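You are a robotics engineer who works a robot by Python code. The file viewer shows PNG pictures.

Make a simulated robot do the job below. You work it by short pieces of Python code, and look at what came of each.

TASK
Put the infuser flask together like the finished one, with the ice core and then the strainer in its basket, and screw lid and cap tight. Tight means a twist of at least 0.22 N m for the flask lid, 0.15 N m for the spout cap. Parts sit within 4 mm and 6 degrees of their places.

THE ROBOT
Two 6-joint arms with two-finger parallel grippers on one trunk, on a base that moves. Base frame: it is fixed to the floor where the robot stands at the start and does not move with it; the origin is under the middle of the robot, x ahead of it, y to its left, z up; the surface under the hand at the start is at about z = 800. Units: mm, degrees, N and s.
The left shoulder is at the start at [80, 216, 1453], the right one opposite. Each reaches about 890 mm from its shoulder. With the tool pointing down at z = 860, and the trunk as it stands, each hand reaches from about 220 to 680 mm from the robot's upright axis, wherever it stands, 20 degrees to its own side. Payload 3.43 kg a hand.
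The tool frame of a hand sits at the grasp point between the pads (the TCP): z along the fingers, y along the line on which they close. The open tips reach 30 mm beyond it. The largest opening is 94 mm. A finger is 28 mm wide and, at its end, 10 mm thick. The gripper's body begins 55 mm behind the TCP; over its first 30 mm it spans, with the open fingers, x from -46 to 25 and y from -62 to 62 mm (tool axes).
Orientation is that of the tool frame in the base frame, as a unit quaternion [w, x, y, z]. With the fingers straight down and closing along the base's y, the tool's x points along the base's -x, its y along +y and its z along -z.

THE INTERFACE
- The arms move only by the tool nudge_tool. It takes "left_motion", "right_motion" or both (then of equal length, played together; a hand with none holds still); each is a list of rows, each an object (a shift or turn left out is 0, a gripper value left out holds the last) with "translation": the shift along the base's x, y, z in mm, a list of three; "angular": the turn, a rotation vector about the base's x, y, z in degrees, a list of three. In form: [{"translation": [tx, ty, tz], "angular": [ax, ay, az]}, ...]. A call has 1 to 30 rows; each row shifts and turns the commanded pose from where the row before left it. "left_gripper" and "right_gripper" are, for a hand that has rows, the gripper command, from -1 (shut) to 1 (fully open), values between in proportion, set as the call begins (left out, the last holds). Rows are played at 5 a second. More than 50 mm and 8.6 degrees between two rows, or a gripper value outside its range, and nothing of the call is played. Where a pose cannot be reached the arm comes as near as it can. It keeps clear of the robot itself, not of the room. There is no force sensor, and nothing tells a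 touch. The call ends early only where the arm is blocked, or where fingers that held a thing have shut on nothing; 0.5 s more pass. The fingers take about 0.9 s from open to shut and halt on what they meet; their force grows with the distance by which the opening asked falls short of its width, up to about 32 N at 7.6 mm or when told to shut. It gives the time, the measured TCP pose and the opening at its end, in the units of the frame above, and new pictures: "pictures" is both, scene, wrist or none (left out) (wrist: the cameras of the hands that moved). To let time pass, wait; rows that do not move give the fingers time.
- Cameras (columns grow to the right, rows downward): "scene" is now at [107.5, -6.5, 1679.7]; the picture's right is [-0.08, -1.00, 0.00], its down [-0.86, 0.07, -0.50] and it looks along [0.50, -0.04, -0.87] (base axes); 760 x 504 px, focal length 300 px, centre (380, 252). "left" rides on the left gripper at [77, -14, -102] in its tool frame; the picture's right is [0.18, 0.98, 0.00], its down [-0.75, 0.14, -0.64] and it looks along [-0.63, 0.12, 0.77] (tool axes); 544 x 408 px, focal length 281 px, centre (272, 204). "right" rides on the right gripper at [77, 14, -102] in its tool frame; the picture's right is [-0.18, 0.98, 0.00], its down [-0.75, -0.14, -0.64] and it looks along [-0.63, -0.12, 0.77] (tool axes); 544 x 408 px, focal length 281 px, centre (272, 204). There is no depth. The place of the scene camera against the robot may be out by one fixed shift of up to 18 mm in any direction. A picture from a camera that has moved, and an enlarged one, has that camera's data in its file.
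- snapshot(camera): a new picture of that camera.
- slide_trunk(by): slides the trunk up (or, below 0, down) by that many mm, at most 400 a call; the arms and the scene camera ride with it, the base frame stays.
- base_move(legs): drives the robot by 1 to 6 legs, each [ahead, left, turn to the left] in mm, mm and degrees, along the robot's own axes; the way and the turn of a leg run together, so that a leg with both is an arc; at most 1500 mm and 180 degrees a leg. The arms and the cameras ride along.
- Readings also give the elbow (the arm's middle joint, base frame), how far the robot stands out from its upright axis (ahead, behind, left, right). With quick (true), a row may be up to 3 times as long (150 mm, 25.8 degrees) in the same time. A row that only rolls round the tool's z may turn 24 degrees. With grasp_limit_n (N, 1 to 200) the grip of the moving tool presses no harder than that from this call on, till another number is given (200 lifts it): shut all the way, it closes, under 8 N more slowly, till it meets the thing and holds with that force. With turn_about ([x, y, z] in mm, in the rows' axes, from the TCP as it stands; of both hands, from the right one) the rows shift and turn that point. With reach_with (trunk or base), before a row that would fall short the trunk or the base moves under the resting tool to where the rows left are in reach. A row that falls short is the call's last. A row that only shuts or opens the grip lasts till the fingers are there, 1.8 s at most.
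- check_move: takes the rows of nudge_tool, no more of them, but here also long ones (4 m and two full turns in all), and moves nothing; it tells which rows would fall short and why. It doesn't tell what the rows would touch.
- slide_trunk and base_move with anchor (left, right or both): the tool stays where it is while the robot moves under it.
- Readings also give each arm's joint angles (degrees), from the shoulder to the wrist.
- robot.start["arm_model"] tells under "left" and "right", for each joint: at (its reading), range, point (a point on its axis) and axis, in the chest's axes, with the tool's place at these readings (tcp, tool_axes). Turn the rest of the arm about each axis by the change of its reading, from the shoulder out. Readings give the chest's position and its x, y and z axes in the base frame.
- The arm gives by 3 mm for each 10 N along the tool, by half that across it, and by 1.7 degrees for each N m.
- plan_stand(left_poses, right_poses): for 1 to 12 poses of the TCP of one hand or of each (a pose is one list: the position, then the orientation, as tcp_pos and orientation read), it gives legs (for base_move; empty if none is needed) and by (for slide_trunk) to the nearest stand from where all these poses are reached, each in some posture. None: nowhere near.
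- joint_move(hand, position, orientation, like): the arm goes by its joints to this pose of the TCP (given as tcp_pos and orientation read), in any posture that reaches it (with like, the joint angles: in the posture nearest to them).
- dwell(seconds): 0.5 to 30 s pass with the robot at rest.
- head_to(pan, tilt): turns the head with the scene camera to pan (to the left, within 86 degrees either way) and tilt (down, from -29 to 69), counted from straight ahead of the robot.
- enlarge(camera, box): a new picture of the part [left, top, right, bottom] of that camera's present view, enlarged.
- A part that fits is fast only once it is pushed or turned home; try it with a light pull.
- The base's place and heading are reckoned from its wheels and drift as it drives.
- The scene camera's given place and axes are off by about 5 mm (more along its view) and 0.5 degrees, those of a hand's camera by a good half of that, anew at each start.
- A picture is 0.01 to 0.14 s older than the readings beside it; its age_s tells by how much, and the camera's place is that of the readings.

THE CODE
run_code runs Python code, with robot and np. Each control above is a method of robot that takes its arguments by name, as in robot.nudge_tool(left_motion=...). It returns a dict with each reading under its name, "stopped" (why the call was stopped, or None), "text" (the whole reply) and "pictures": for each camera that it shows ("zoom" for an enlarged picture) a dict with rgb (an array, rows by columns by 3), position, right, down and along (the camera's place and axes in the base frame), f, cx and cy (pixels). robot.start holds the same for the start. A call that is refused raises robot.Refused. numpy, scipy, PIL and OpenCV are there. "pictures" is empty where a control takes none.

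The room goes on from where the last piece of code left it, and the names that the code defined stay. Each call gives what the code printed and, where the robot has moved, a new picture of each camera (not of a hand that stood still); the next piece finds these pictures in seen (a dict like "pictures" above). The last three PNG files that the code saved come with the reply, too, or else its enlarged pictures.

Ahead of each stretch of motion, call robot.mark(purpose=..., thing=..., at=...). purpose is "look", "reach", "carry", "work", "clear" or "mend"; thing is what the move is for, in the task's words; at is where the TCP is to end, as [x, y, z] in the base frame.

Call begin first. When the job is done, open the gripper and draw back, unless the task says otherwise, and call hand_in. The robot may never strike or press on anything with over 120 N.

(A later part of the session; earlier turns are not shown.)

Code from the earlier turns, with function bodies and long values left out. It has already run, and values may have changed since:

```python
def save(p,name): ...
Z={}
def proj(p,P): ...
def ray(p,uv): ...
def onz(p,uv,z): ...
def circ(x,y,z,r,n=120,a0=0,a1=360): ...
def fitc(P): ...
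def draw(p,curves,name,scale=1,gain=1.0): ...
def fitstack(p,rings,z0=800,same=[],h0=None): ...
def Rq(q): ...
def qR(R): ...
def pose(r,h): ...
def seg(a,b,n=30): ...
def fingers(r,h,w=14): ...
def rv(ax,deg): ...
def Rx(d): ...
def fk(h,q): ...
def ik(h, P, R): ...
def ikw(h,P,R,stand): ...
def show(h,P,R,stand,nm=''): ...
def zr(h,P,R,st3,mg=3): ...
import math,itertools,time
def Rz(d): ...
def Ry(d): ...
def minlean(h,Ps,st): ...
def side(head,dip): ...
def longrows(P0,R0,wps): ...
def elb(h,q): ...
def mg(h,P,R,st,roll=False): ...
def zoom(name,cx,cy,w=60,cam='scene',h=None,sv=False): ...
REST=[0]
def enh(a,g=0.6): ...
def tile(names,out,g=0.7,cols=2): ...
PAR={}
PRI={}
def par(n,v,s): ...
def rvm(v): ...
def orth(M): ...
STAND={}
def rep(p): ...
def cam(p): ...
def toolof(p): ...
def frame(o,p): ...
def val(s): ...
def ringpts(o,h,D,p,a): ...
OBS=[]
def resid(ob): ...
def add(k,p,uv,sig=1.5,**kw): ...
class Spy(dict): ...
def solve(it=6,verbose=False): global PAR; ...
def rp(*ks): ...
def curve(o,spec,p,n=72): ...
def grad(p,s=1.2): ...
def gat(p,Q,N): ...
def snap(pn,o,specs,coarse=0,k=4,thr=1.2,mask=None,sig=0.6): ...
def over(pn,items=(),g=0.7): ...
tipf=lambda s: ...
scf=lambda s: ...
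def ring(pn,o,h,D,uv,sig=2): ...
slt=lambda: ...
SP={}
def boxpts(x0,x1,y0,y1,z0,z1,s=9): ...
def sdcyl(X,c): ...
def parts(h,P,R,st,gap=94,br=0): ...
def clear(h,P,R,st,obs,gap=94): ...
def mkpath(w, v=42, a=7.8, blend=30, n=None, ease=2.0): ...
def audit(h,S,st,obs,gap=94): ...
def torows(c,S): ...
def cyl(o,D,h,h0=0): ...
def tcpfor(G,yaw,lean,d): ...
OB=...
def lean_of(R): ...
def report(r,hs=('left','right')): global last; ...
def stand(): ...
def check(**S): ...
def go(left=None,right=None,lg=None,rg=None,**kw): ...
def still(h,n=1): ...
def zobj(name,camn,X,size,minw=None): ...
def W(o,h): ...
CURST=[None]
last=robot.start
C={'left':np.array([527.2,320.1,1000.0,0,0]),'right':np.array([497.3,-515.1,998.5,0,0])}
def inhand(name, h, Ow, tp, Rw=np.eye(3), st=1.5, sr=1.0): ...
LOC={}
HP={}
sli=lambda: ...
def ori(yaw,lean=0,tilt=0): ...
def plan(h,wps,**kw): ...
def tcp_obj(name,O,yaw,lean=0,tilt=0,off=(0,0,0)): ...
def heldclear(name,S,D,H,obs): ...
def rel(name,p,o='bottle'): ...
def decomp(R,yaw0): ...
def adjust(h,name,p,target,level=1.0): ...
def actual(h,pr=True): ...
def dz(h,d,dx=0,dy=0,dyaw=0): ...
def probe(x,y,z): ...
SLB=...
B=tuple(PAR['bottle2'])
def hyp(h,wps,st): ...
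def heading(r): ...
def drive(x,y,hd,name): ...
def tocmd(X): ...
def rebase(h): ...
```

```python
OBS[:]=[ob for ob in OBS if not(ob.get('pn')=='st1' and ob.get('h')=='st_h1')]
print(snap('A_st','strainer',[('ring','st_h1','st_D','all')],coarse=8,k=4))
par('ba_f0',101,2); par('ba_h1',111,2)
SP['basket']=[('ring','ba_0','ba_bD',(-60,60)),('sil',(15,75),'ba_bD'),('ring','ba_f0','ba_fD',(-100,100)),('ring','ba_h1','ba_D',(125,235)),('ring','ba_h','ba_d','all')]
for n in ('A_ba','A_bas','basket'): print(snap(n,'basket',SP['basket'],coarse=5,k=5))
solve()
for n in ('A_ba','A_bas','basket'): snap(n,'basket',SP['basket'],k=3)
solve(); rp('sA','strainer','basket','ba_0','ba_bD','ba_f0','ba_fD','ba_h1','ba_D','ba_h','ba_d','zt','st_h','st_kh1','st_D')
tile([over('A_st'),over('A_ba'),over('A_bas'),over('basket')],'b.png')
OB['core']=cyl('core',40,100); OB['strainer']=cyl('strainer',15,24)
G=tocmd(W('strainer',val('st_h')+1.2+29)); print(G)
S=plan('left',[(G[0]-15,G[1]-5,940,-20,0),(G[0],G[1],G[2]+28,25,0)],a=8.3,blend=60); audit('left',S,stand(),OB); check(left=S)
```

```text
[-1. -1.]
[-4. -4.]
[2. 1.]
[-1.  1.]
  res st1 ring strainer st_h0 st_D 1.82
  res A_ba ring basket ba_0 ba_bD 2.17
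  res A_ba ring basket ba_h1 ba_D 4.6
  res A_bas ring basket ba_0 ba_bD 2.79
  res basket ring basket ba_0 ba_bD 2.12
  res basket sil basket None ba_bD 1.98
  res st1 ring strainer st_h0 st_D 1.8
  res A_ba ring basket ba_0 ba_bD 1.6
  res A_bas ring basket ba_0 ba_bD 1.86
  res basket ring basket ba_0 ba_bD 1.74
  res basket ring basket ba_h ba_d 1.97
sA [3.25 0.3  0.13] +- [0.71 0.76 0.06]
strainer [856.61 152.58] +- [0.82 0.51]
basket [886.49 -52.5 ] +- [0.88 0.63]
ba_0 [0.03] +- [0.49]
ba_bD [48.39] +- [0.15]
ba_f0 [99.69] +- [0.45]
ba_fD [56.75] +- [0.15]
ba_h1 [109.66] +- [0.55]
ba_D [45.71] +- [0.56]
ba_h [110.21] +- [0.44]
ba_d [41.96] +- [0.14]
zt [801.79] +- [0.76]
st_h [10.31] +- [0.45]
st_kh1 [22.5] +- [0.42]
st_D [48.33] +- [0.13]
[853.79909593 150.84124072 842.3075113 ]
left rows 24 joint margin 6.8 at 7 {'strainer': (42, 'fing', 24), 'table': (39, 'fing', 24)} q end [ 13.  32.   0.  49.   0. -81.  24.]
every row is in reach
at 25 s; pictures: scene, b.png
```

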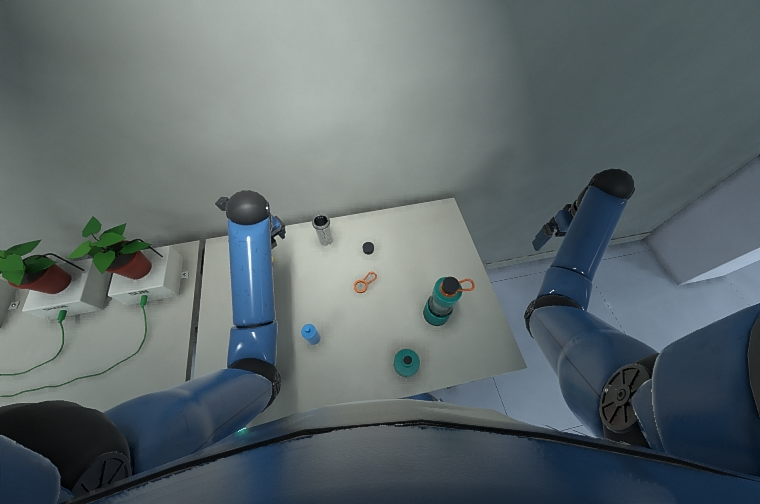

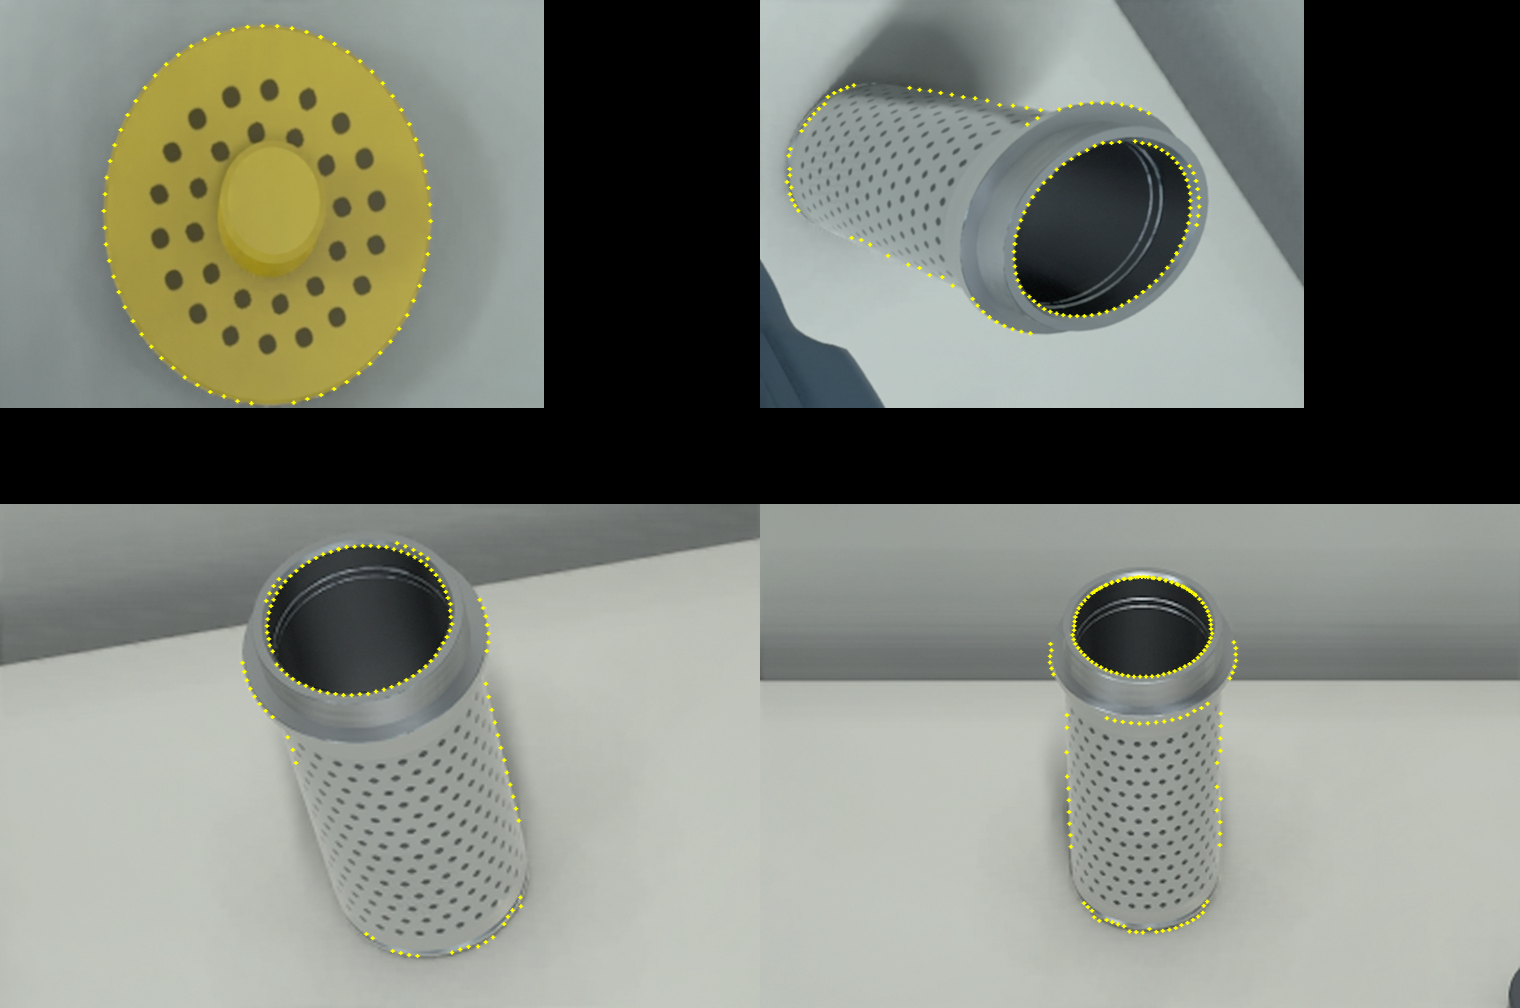

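```python
OBS[:]=[ob for ob in OBS if not(ob.get('o')=='basket' and (ob.get('h') in('ba_h1','ba_0') or (ob.get('pn')=='basket' and ob.get('h')=='ba_f0')))]
robot.mark(purpose='reach',thing='strainer',at=[float(v) for v in G])
go(left=S,lg=34); actual('left')
zobj('st5','left',W('strainer',15),100); HP[('left',REST[0])]=Z['st5']
STN=[('ring','st_h0','st_D',(-70,70))]
tile([over('st5',[('strainer',SP['strainer']+STN+[('ring','st_kh1','st_kD','all')])]),'st5'],'a.png')
```

```text
t 30.6 stopped None chest [203.2, -51.0, 1451.6] base [197.8, -52.7, -12.0]
  left cmd [853.8 150.8 870.3  25.    0.    0. ] meas-cmd [ 2.7 -1.3 -0.8] [-0.41  0.26 -0.18] gap 34.4 q [12.9, 32.0, 0.0, 48.2, 0.4, -80.5, 23.9]
  dev mean [ 1.8 -1.3 -1. ] [-0.37  0.26 -0.14] | cam [ 1.7 -2.1 -0.4] [-0.3   0.21 -0.11] fk [ 1.  -0.4 -1.8] [-0.39  0.3  -0.12]
at 31 s; pictures: scene, left, a.png
```

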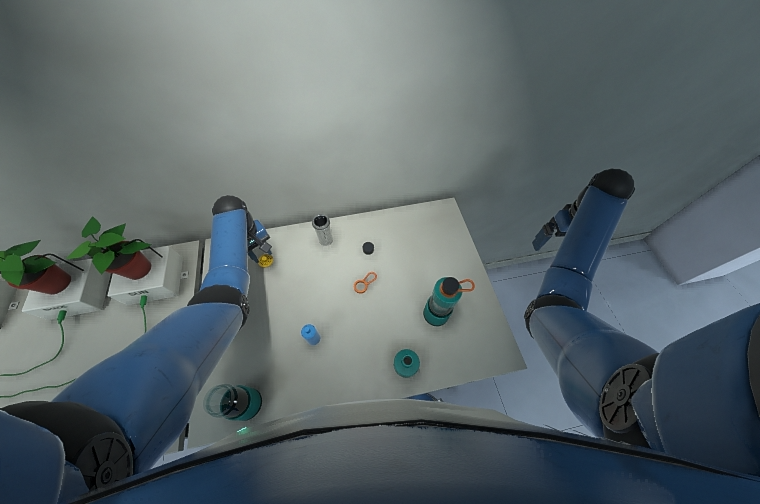

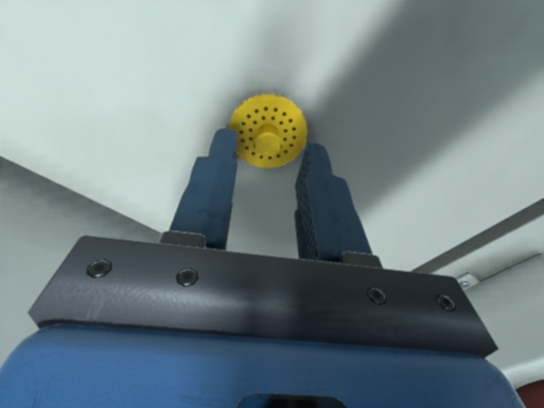

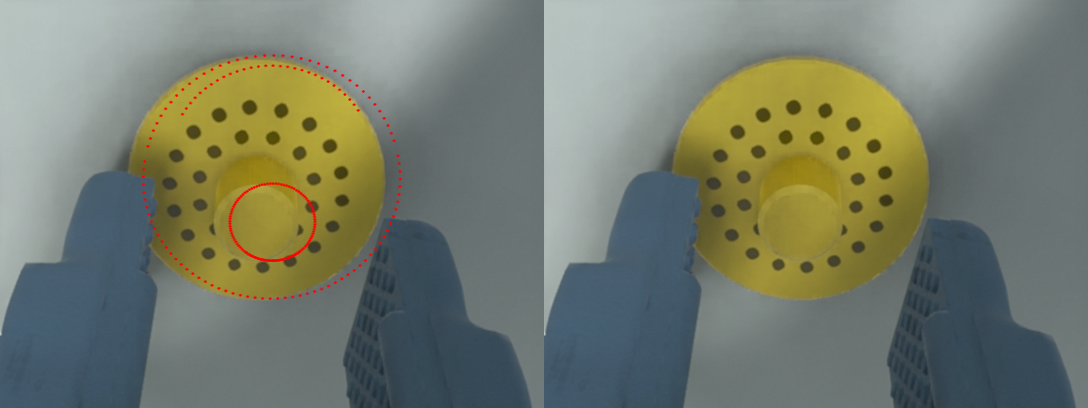

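```python
_add=add
def add(k,p,uv,sig=1.5,**kw):
    q=Z[p] if isinstance(p,str) else p; n='n_%s_%d'%(q['cam'],q['rest'])
    if n not in PAR: par(n,np.zeros(6),[.3]*3+[.015]*3 if q['cam']=='scene' else [1.2]*3+[.09]*3)
    return _add(k,p,uv,sig,**kw)
for k in PAR:
    if k.startswith(('n_left','n_right')): PRI[k]=(np.zeros(6),np.array([1.2]*3+[.09]*3))
    if k.startswith('n_scene'): PRI[k]=(np.zeros(6),np.array([.3]*3+[.015]*3))
ST2=[('ring','st_h0','st_D',(-65,65)),('ring','st_h1','st_D',(120,250))]
print(snap('st5','strainer',ST2,coarse=20,k=3,mask=lambda u,v:not(u<165 and v>165)))
zobj('A_b','scene',W('bottle2',85),280); zobj('A_sts','scene',W('strainer',30),150)
print(snap('A_b','bottle2',SLB[1:3]+[('ring','bo_h','bo_nD',(120,240))],coarse=8,k=3,thr=.8),snap('A_sts','strainer',[('ring','st_h1','st_D',(70,130)),('ring','st_h0','st_D',(-40,60))],coarse=8,k=3))
solve(); rp('strainer','sA','st_D','zt','n_left_%d'%REST[0],'bo_h','bottle2')
def intool(p,X): P,R=toolof(p); return R.T@(np.array(X)-P)
def aim(h,p,X,lean=0):
    # command that brings the true TCP to world point X, with the tool truly at the given lean
    P,R=toolof(p); y=decomp(R,C[h][3])[0]; dR=ori(y,lean)@R.T
    return np.r_[C[h][:3]+np.array(X)-P,decomp(dR@ori(*C[h][3:]),C[h][3])]
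print(intool(Z['st5'],W('strainer',val('st_h')))); T=aim('left',Z['st5'],W('strainer',val('st_h')+31)); print(T,T-C['left'])
tile([over('st5'),over('A_b'),over('A_sts')],'a.png')
```

```text
[-16.   0.]
[ 5. -4.] [ 8. -7.]
  res st1 ring strainer st_h0 st_D 1.54
strainer [856.58 152.23] +- [0.89 0.48]
sA [2.25 1.79 0.19] +- [0.56 0.51 0.03]
st_D [48.41] +- [0.13]
zt [801.39] +- [0.76]
n_left_15 [-0.83 -0.62  0.34 -0.01  0.02 -0.  ] +- [0.69 0.53 0.67 0.09 0.09 0.09]
bo_h [168.7] +- [0.66]
bottle2 [444.99 240.23] +- [0.57 0.4 ]
[-0.70980912  0.15371249 58.8685281 ]
[854.14865702 150.9670464  842.43567562  25.00105702   0.33052981   0.18339178] [  0.34956109   0.12580568 -27.87183569   0.00105702   0.33052981   0.18339178]
at 31 s; pictures: a.png
```

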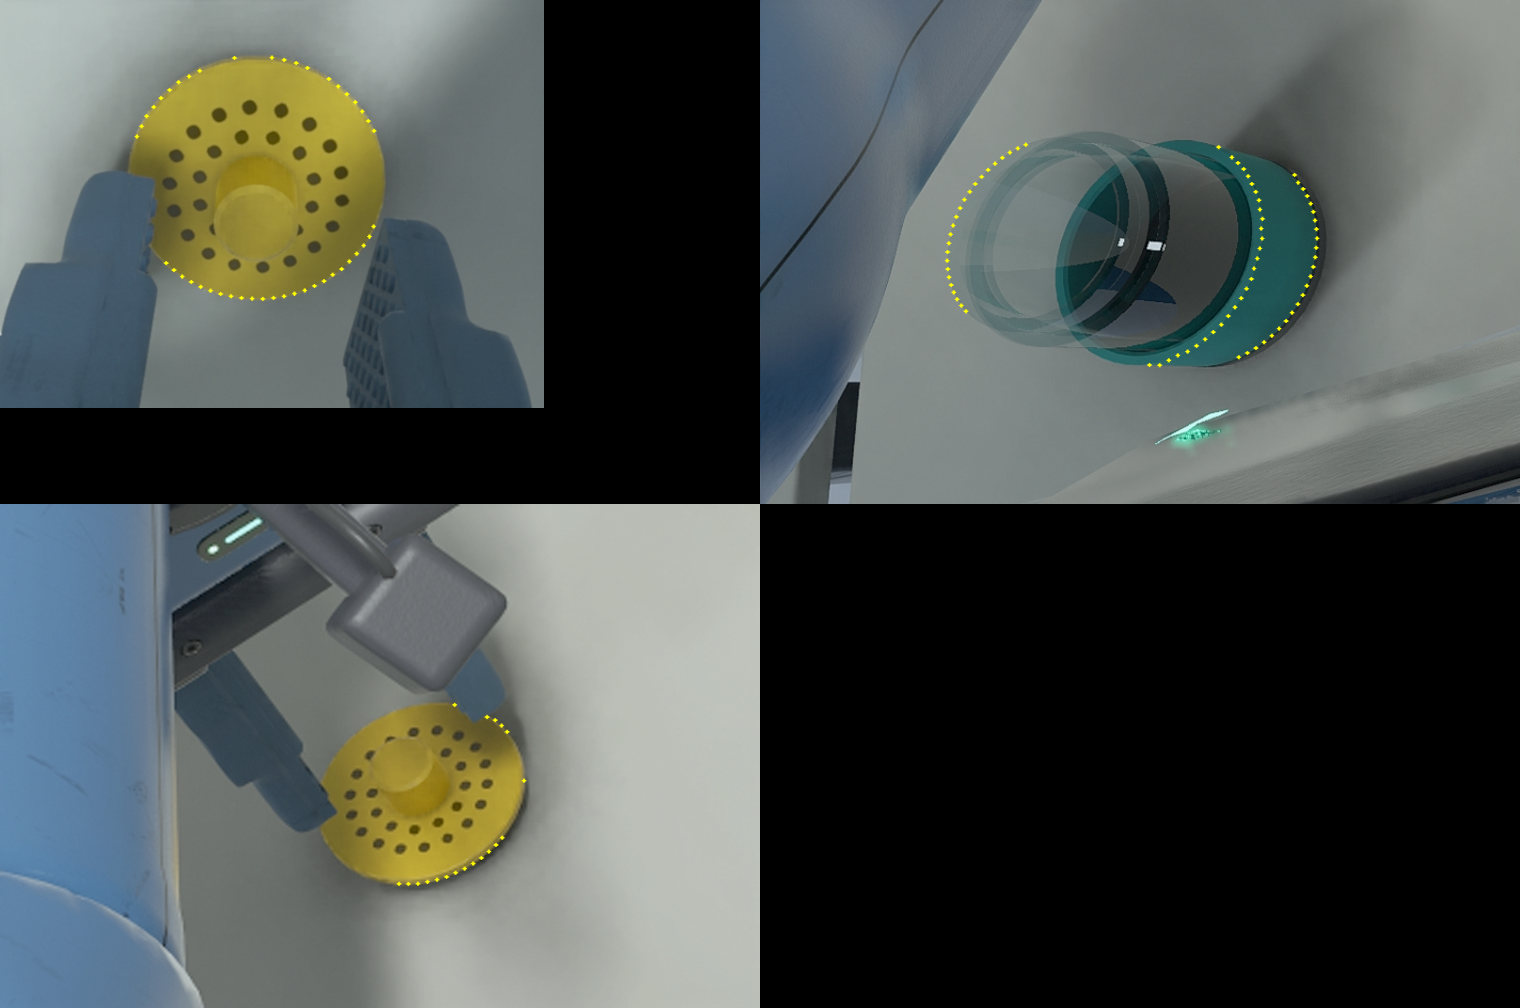

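```python
OBS[:]=[ob for ob in OBS if not(ob.get('pn')=='A_sts' and ob.get('h')=='st_h1')]
go(left=plan('left',[T],v=10,ease=1)); actual('left')
go(left=still('left'),lg=0); actual('left')
zobj('st6','left',W('strainer',12),90); HP[('left',REST[0])]=Z['st6']
tile([over('st6',[('strainer',ST2)]),'st6'],'a.png')
```

```text
t 31.9 stopped None chest [203.2, -50.9, 1451.6] base [197.8, -52.7, -12.0]
  left cmd [854.1 151.  842.4  25.    0.3   0.2] meas-cmd [ 0.9 -1.1 -0.4] [-0.32 -0.25  0.18] gap 34.4 q [12.7, 34.1, 0.0, 39.4, 0.0, -73.1, 24.5]
  dev mean [ 1.1 -1.7 -0.2] [-0.37 -0.19  0.24] | cam [ 1.4 -3.2  0.5] [-0.49 -0.14  0.32] fk [ 0.9 -0.9 -0.8] [-0.3  -0.17  0.21]
t 32.9 stopped None chest [203.1, -51.0, 1451.6] base [197.8, -52.7, -12.0]
  left cmd [854.1 151.  842.4  25.    0.3   0.2] meas-cmd [ 0.9 -1.1 -0.6] [-0.32 -0.25  0.18] gap 13.5 q [12.7, 34.2, 0.0, 39.2, 0.0, -73.0, 24.5]
  dev mean [ 1.2 -1.8 -0.3] [-0.37 -0.19  0.23] | cam [ 1.5 -3.3  0.4] [-0.49 -0.13  0.31] fk [ 1.2 -1.  -0.8] [-0.3  -0.18  0.21]
at 33 s; pictures: scene, left, a.png
```

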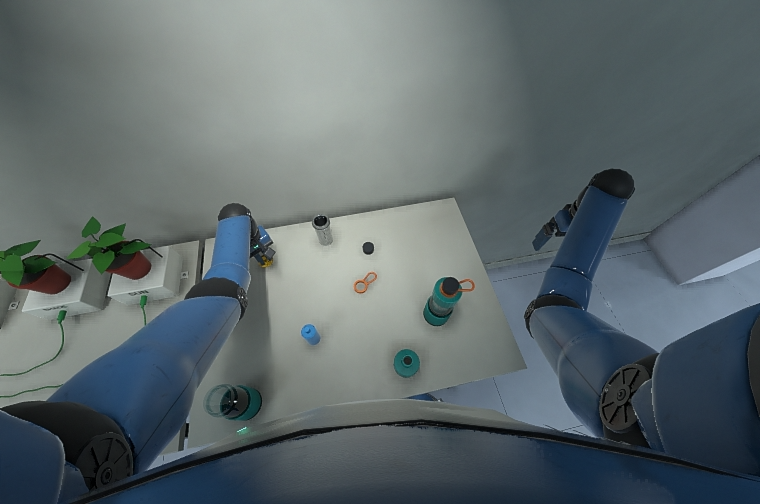

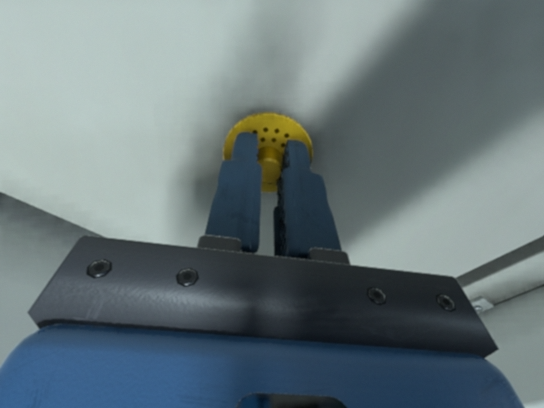

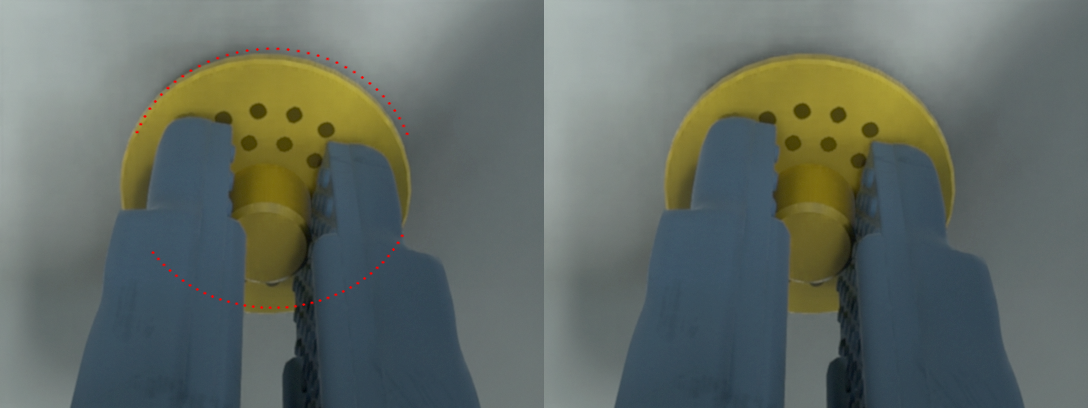

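```python
inhand('stA','left',W('strainer',0),Z['st6'],Rz(25),st=2,sr=.3)
ST3=[('ring','st_h0','st_D',(-70,70)),('ring','st_h1','st_D',(170,188))]
print(snap('st6','stA',ST3,coarse=10,k=3)); solve(); print(LOC['stA']())
robot.mark(purpose='carry',thing='strainer',at=[317,471,950])
S=plan('left',[dz('left',70,-5,5),(666,356,950,75,0)],blend=50); audit('left',S,stand(),OB,14); check(left=S)
go(left=S); actual('left')
zoom('st7',270,155,166,'left'); Z['st7']['stand']=CURST[0]
tile([over('st6'),over('st7',[('stA',ST3)])],'a.png')
```

```text
[-5.  5.]
(array([-0.32438055,  0.2051478 , 40.94116181]), array([[-0.99995715, -0.00888349, -0.00260604],
       [-0.00886692,  0.99994082, -0.00630361],
       [ 0.00266189, -0.00628023, -0.99997674]]))
left rows 10 joint margin 8.1 at 10 {'bottle': (47, 'fore', 9), 'strainer': (1, 'fing', 1), 'table': (25, 'fing', 1)} q end [  44.    8.    0.   99.    0. -107.   43.]
every row is in reach
t 35.4 stopped None chest [203.1, -50.8, 1451.6] base [197.8, -52.7, -12.0]
  left cmd [666. 356. 950.  75.   0.   0.] meas-cmd [ 1.8 -1.1  0.1] [-0.36 -0.28 -0.11] gap 13.5 q [44.0, 7.9, 0.0, 98.8, 0.3, -106.7, 43.0]
  dev mean [ 1.2 -1.5 -0.4] [-0.29 -0.21 -0.06] | cam [ 1.3 -2.8 -0.1] [-0.25 -0.2   0.01] fk [ 0.7 -0.6 -1.3] [-0.24 -0.15 -0.08]
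at 35 s; pictures: scene, left, a.png
```

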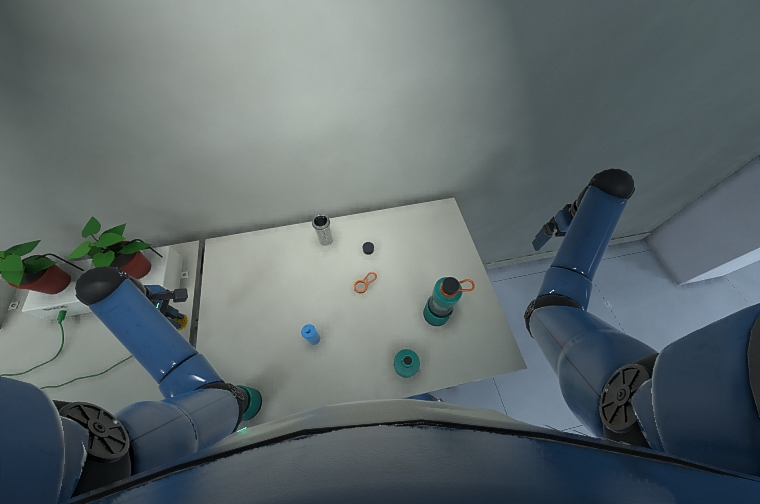

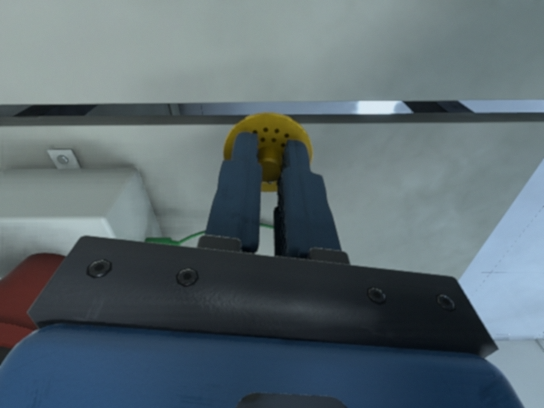

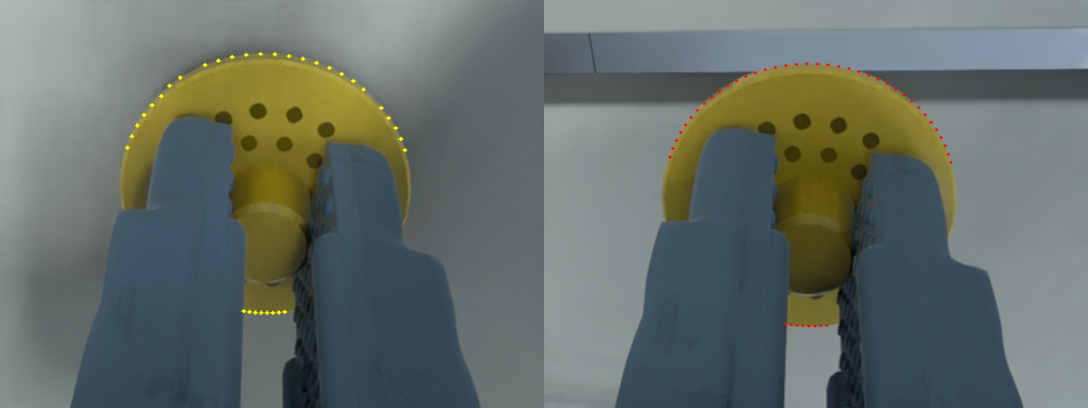

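```python
OB.pop('strainer'); OB['fin']=cyl('fin',72,224)
s0=np.array(stand()); s1=np.array([182,-130,24,s0[3]]); worst={}
for t in np.linspace(0,1,15):
    s=s0+(s1-s0)*t
    for h in C:
        P=Rz(s[2]-s0[2])@(C[h][:3]-[s0[0],s0[1],0])+[s[0],s[1],0]
        for n,(d,k) in clear(h,P,Rz(s[2]-s0[2])@ori(*C[h][3:]),tuple(s),OB).items():
            if d<worst.get((h,n),(80,))[0]: worst[(h,n)]=(round(d),k,round(t,2))
print(worst)
if min(v[0] for v in worst.values())>25:
    robot.mark(purpose='reach',thing='basket',at=[886,-52,934])
    drive(177,-133,24,'sP'); dl,_=actual('left'); dr,_=actual('right')
    zobj('P_b','scene',W('bottle2',85),280); zobj('P_l','scene',W('loop',5),160); zobj('P_c','scene',W('core',50),160); zobj('P_d','scene',W('lid',30),160); zobj('P_ba','scene',W('basket',55),170)
    tile([over('P_b',[('bottle2',SLB)]),over('P_l',[('loop',SP['loop'])]),over('P_c',[('core',SP['core'])]),over('P_d',[('lid',SP['lid'])])],'a.png')
```

```text
{('left', 'bottle'): (47, 'fore', np.float64(0.0)), ('right', 'fin'): (39, 'fore', np.float64(0.86)), ('right', 'finloop'): (64, 'fore', np.float64(0.71))}
leg [-29.56359856 -78.97866718   0.        ] 36.0
t 37.7 stopped None chest [181.3, -130.9, 1454.2] base [183.6, -129.6, 24.3]
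  left cmd [320.7 476.6 950.  111.1   0.    0. ] meas-cmd [-5.  -6.1 -1.7] [-0.07 -0.51 -0.04] gap 13.5 q [44.0, 7.9, 0.0, 98.8, 0.3, -106.7, 43.0]
  right cmd [ 849.9 -393.2  999.    24.1    0.     0. ] meas-cmd [-3.1 -3.6 -0.8] [ 0.    0.   -0.12] gap 94.3 q [35.7, 27.3, 0.0, 79.4, 0.0, -106.7, -35.7]
  dev mean [-4.  -6.5  0.1] [-0.09 -0.39 -0.06] | cam [-2.8 -7.2  0.9] [-0.08 -0.36 -0.06] fk [-4.3 -6.2  1. ] [-0.13 -0.3  -0.08]
  dev mean [-4.  -5.  -0.3] [ 0.01  0.01 -0.08] | cam [-4.9 -6.  -1.7] [ 0.05  0.07 -0.12] fk [-4.  -5.2  1.7] [-0.03 -0.04 -0.  ]
at 38 s; pictures: scene, right, left, a.png
```

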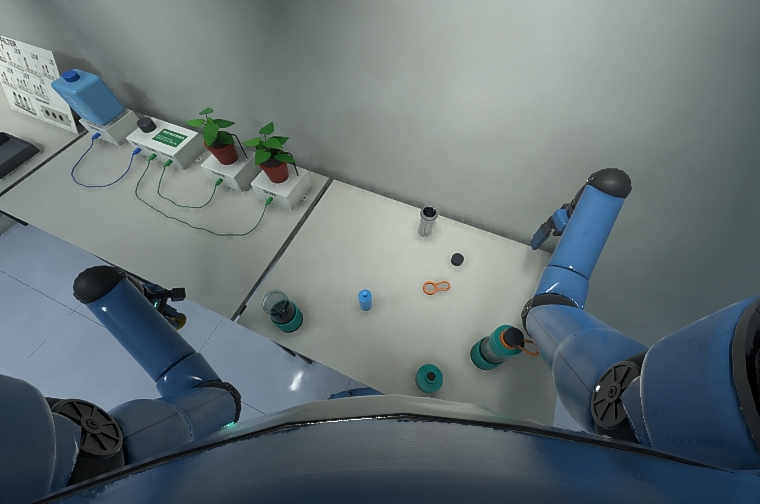

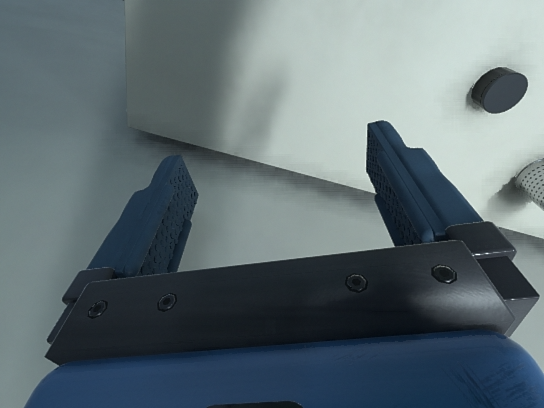

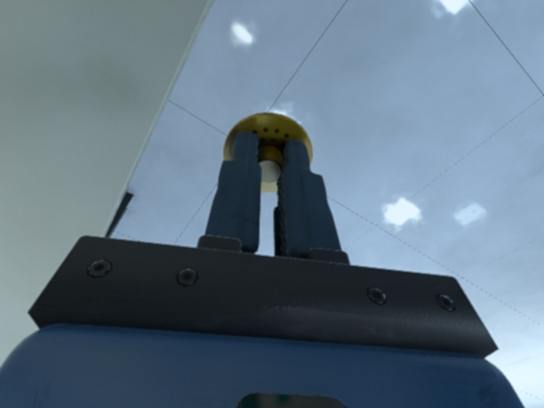

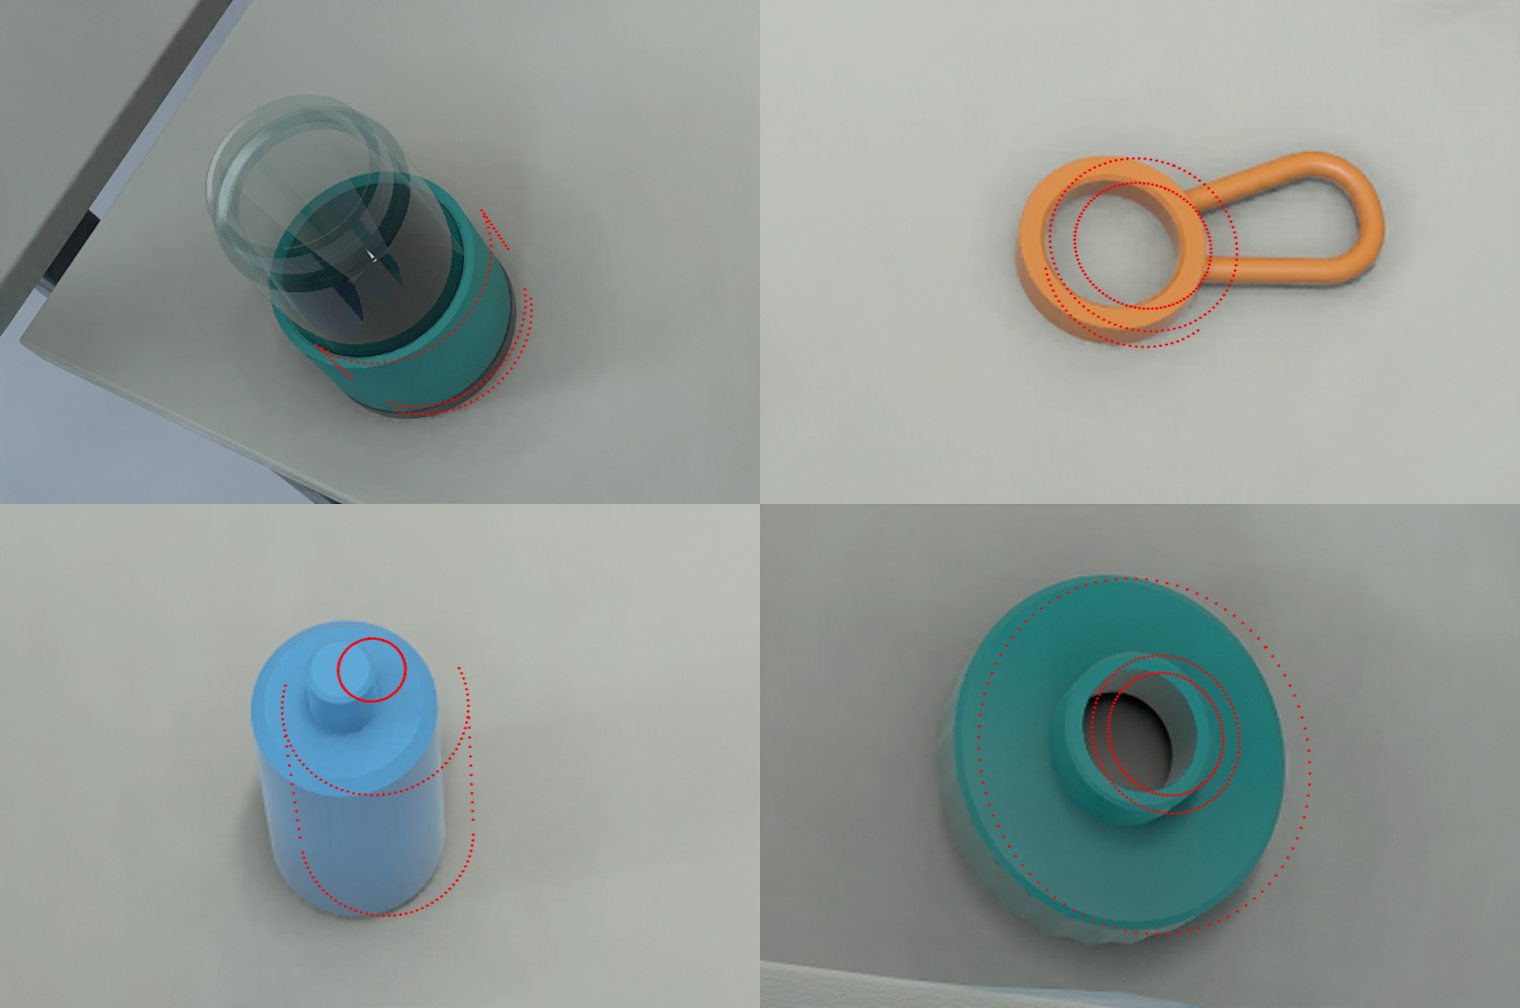

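```python
C['left'][:3]+=[-4.5,-6,0]; C['right'][:3]+=[-4,-5,0]
COS=[('ring','co_h','co_D',(-90,90)),('sil',(8,70),'co_D')]; LIS=[('ring','li_h','li_D','all'),('ring',lambda:val('li_sh')-.5,'li_sd','all')]
BAS=[('ring','ba_h','ba_d','all')]
print(snap('P_l','loop',SP['loop'][1:],coarse=40,k=3),snap('P_c','core',COS,coarse=40,k=3),snap('P_d','lid',LIS,coarse=40,k=3),snap('P_b','bottle2',SLB[1:3],coarse=26,k=3))
solve()
zobj('P_cap','right',W('cap',10),110); zobj('P_caps','scene',W('cap',10),120)
print(snap('P_l','loop',SP['loop'][1:],coarse=4,k=3),snap('P_c','core',COS,coarse=4,k=3),snap('P_d','lid',LIS,coarse=4,k=3),snap('P_b','bottle2',SLB[1:3]+[('ring','bo_h','bo_nD',(120,240))],coarse=4,k=3),snap('P_ba','basket',BAS,coarse=8,k=3))
solve(); rp('sP','basket','bottle2','core','zt','c_scene','bo_h','ba_h','ba_f0','li_h','li_sh','li_D','co_h','co_kh','lo_h')
tile([over('P_ba',[('basket',SP['basket'])]),over('P_cap',[('cap',SP['cap'])]),over('P_caps',[('cap',SP['cap'])]),'P_cap'],'a.png')
def cylc(o,D,h,h0=0): X=tocmd(W(o,0)); return (X[0],X[1],D/2,801.5+h0,801.5+h)
OB=dict(bottle=cylc('bottle2',67,170),bbase=cylc('bottle2',76,73),core=cylc('core',40,100),lid=cylc('lid',70,37),spout=cylc('lid',30,66),basket=cylc('basket',49,112),fin=cylc('fin',72,224),finloop=(535,-375,25,985,1000),cap=cylc('cap',40,22))
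G=tocmd(W('basket',102+31))
S=plan('right',[(G[0],G[1],1000,50,0),(G[0],G[1],G[2]+27,50,0)],blend=45); audit('right',S,stand(),OB,70); check(right=np.vstack([S,S[-1]-[0,0,28,0,0,0]]))
```

```text
[-32.  -2.] [-30.   2.] [-26.  -4.] [-16.   4.]
[-1.  0.] [ 0. -1.] [0. 0.] [1. 0.] [-2. -1.]
sP [ 1.08 -3.5  -0.36] +- [0.47 0.53 0.03]
basket [886.48 -52.64] +- [0.99 0.67]
bottle2 [445.14 239.97] +- [0.54 0.38]
core [564.54  44.83] +- [0.56 0.43]
zt [801.33] +- [0.73]
c_scene [ 0.91  0.36 -0.08 -0.31 -0.16 -0.51 -0.  ] +- [0.81 0.77 1.6  0.04 0.04 0.05 0.02]
bo_h [168.8] +- [0.64]
ba_h [110.65] +- [0.58]
ba_f0 [100.56] +- [0.67]
li_h [35.56] +- [0.98]
li_sh [64.52] +- [0.94]
li_D [69.02] +- [0.17]
co_h [78.82] +- [0.27]
co_kh [99.04] +- [0.29]
lo_h [9.58] +- [0.12]
right rows 12 joint margin 8.2 at 2 {'basket': (21, 'fing', 12), 'fin': (40, 'fore', 2)} q end [ -0.  45.   0.  41.  -0. -86. -25.]
every row is in reach
at 38 s; pictures: scene, a.png
```

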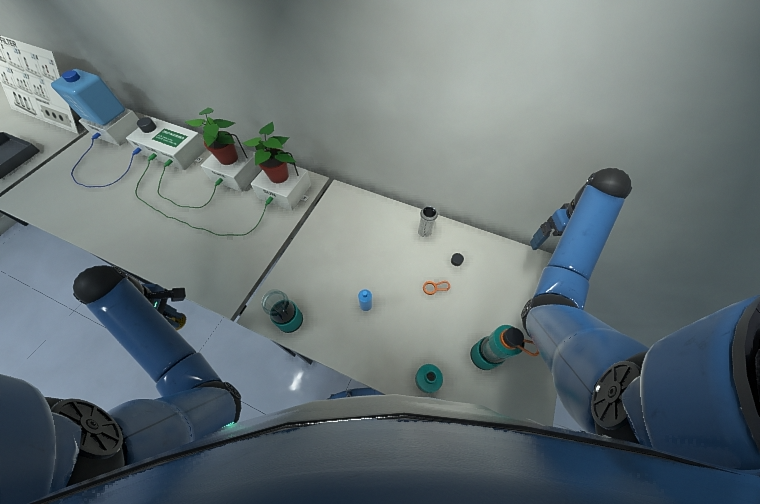

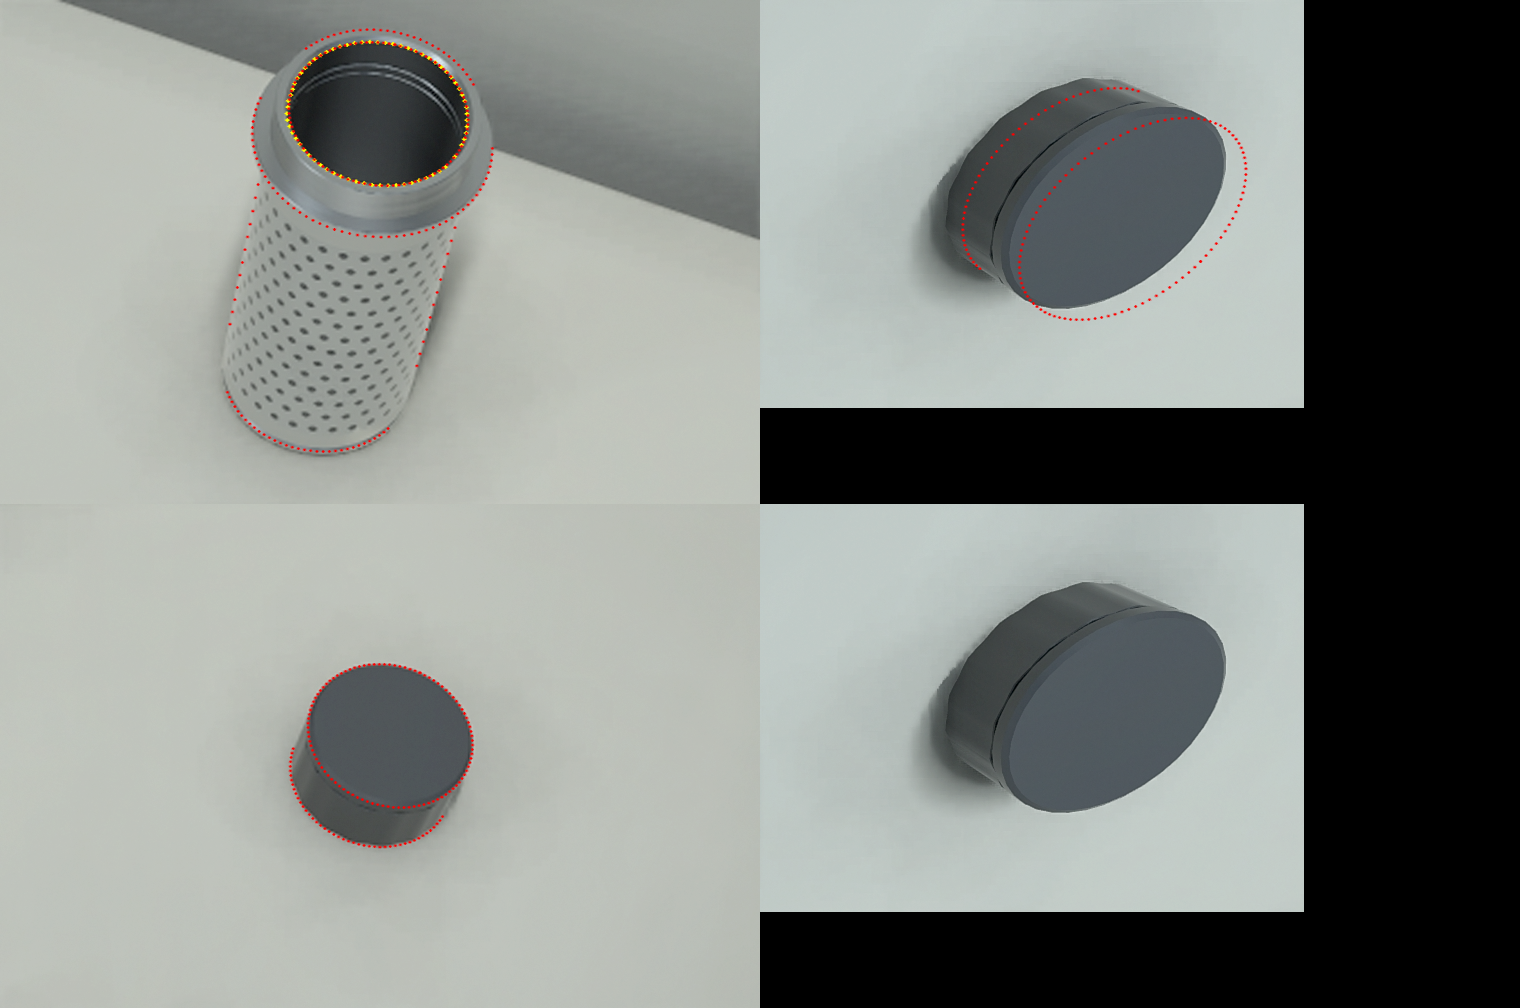

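```python
def rep(p):
    if 'M' not in p: p['M']=orth(np.stack([p['right'],p['down'],p['along']],1))
    c,M=p['position'],p['M']; s=p.get('stand')
    for k in ('n_%s_%d'%(p['cam'],p['rest']),'o_%s_%s'%(s,p['cam'])):
        if k in PAR: e=PAR[k]; c=c+e[:3]; M=rvm(e[3:])@M
    if s: e=PAR[s]; o=STAND[s]; Q=Rz(e[2]); c=Q@(c-o)+o+[e[0],e[1],0]; M=Q@M
    return c,M
for s in (None,'sA','sP'):
    for cn in ('left','right','scene'): par('o_%s_%s'%(s,cn),np.zeros(6),[.9]*3+[.05]*3)
CAS=[('ring',0,'ca_D',(-70,70)),('ring','ca_h','ca_D','far')]
print(snap('P_cap','cap',CAS,coarse=26,k=4),snap('P_caps','cap',CAS,coarse=4,k=3),snap('A_cap','cap',CAS,coarse=4,k=3))
robot.mark(purpose='reach',thing='basket',at=[float(v) for v in G])
go(right=S,rg=68); actual('right')
zobj('ba5','right',W('basket',85),120); HP[('right',REST[0])]=Z['ba5']
print(snap('ba5','basket',BAS,coarse=26,k=4)); solve(); snap('ba5','basket',BAS,coarse=2,k=3); solve()
print(intool(Z['ba5'],W('basket',val('ba_h')))); rp('ba_h','ba_d','ca_h','ca_D','c_right')
zobj('ba5s','scene',W('basket',100),200)
tile([over('ba5',[('basket',SP['basket'])]),'ba5',over('ba5s')],'a.png')
```

```text
[-18. -10.] [ 0. -2.] [-1. -1.]
t 40.6 stopped None chest [181.1, -131.0, 1453.1] base [183.6, -129.7, 24.3]
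  right cmd [884.9 -44.7 961.3  50.    0.    0. ] meas-cmd [ 0.6 -0.6 -2.6] [-0.2   0.16 -0.31] gap 67.8 q [-0.7, 45.4, 0.0, 40.4, -0.1, -86.1, -24.8]
  dev mean [-0.1 -1.3 -1.6] [-0.18  0.17 -0.37] | cam [-0.1 -2.9 -0.9] [-0.12  0.15 -0.4 ] fk [-1.  -0.5 -1.2] [-0.21  0.21 -0.4 ]
[-18. -16.]
[ 1.92685215 -1.0530621  48.3055161 ]
ba_h [110.8] +- [0.6]
ba_d [42.11] +- [0.13]
ca_h [20.51] +- [0.3]
ca_D [38.81] +- [0.17]
c_right [-0.88 -1.54  0.16  0.07 -0.15 -0.2  -0.  ] +- [0.16 0.43 0.72 0.09 0.07 0.05 0.02]
at 41 s; pictures: scene, right, a.png
```

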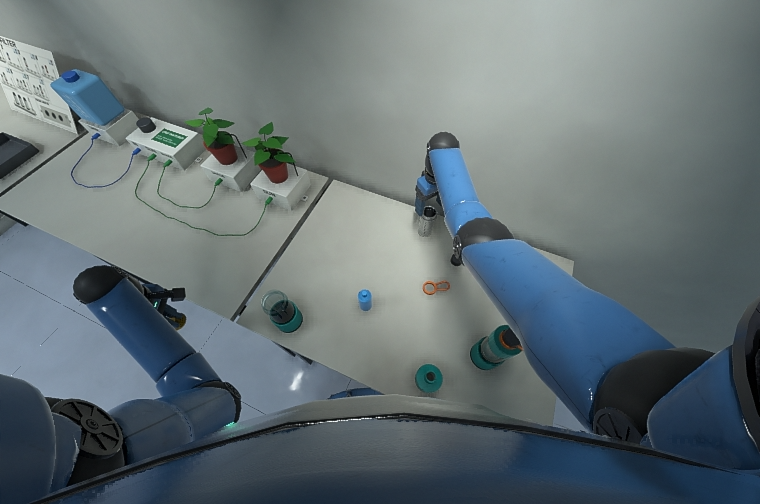

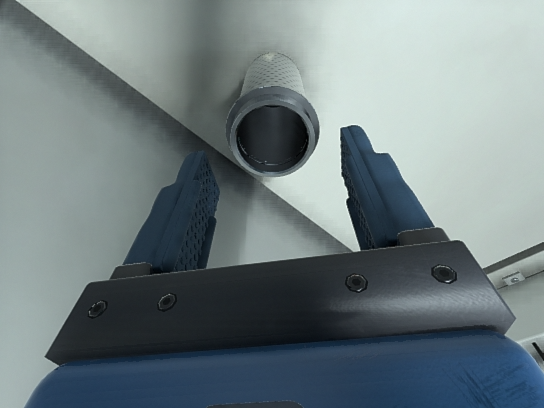

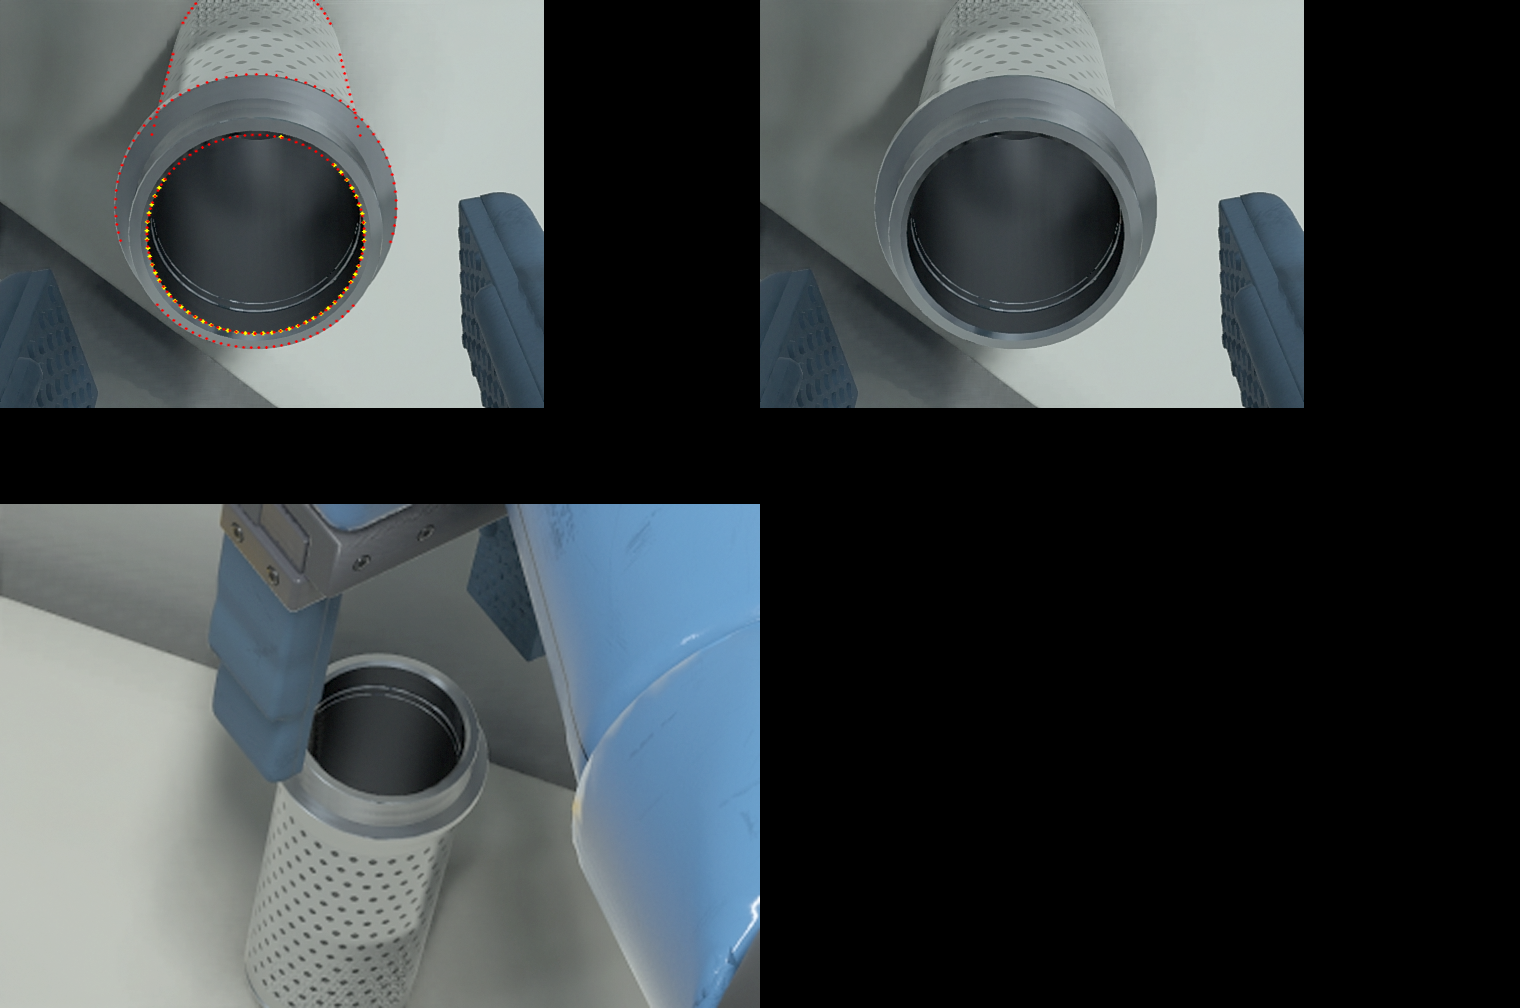

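```python
OBS[:]=[ob for ob in OBS if ob.get('o')!='basket']
par('ba_t',112,1.5); par('ba_D',48.3,.5); par('ba_f1',102.5,1.5); par('ba_d2',44,1)
BAI=('ring','ba_h','ba_d',(85,275)); BAF=('ring','ba_f0','ba_fD',(-65,65)); BAT=('ring','ba_t','ba_D',(135,225))
BAF1=[('ring','ba_f1','ba_fD',(78,112)),('ring','ba_f1','ba_fD',(-112,-78))]
for n in ('A_ba','A_bas','basket','P_ba'): snap(n,'basket',[BAI]+([BAT] if n=='A_ba' else []),k=3)
zobj('ba5z','right',W('basket',104),78)
BAH=[BAI,BAF,BAT]+BAF1
snap('ba5z','basket',BAH+[('ring','ba_t','ba_D',(-50,50))],k=5,thr=.8); solve()
snap('ba5z','basket',BAH+[('ring','ba_t','ba_D',(-50,50))],k=3,thr=.8); solve()
rp('ba_t','ba_D','ba_f0','ba_f1','ba_fD','ba_h','ba_d','basket')
for k in ('ba_t','ba_f1','ba_f0'): print(k,intool(Z['ba5z'],W('basket',val(k))))
tile([over('ba5z',[('basket',[('ring','ba_f1','ba_D',(-80,80))])]),'ba5z'],'a.png',g=.55)
```

```text
ba_t [111.94] +- [0.56]
ba_D [48.63] +- [0.27]
ba_f0 [100.97] +- [0.7]
ba_f1 [102.4] +- [0.64]
ba_fD [56.38] +- [0.33]
ba_h [111.12] +- [0.54]
ba_d [41.84] +- [0.18]
basket [886.4  -53.17] +- [1.14 0.88]
ba_t [ 2.3682034  -0.92961825 46.58761131]
ba_f1 [ 2.33941854 -0.94431608 56.13447397]
ba_f0 [ 2.3351177  -0.94651213 57.56090341]
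at 41 s; pictures: a.png
```

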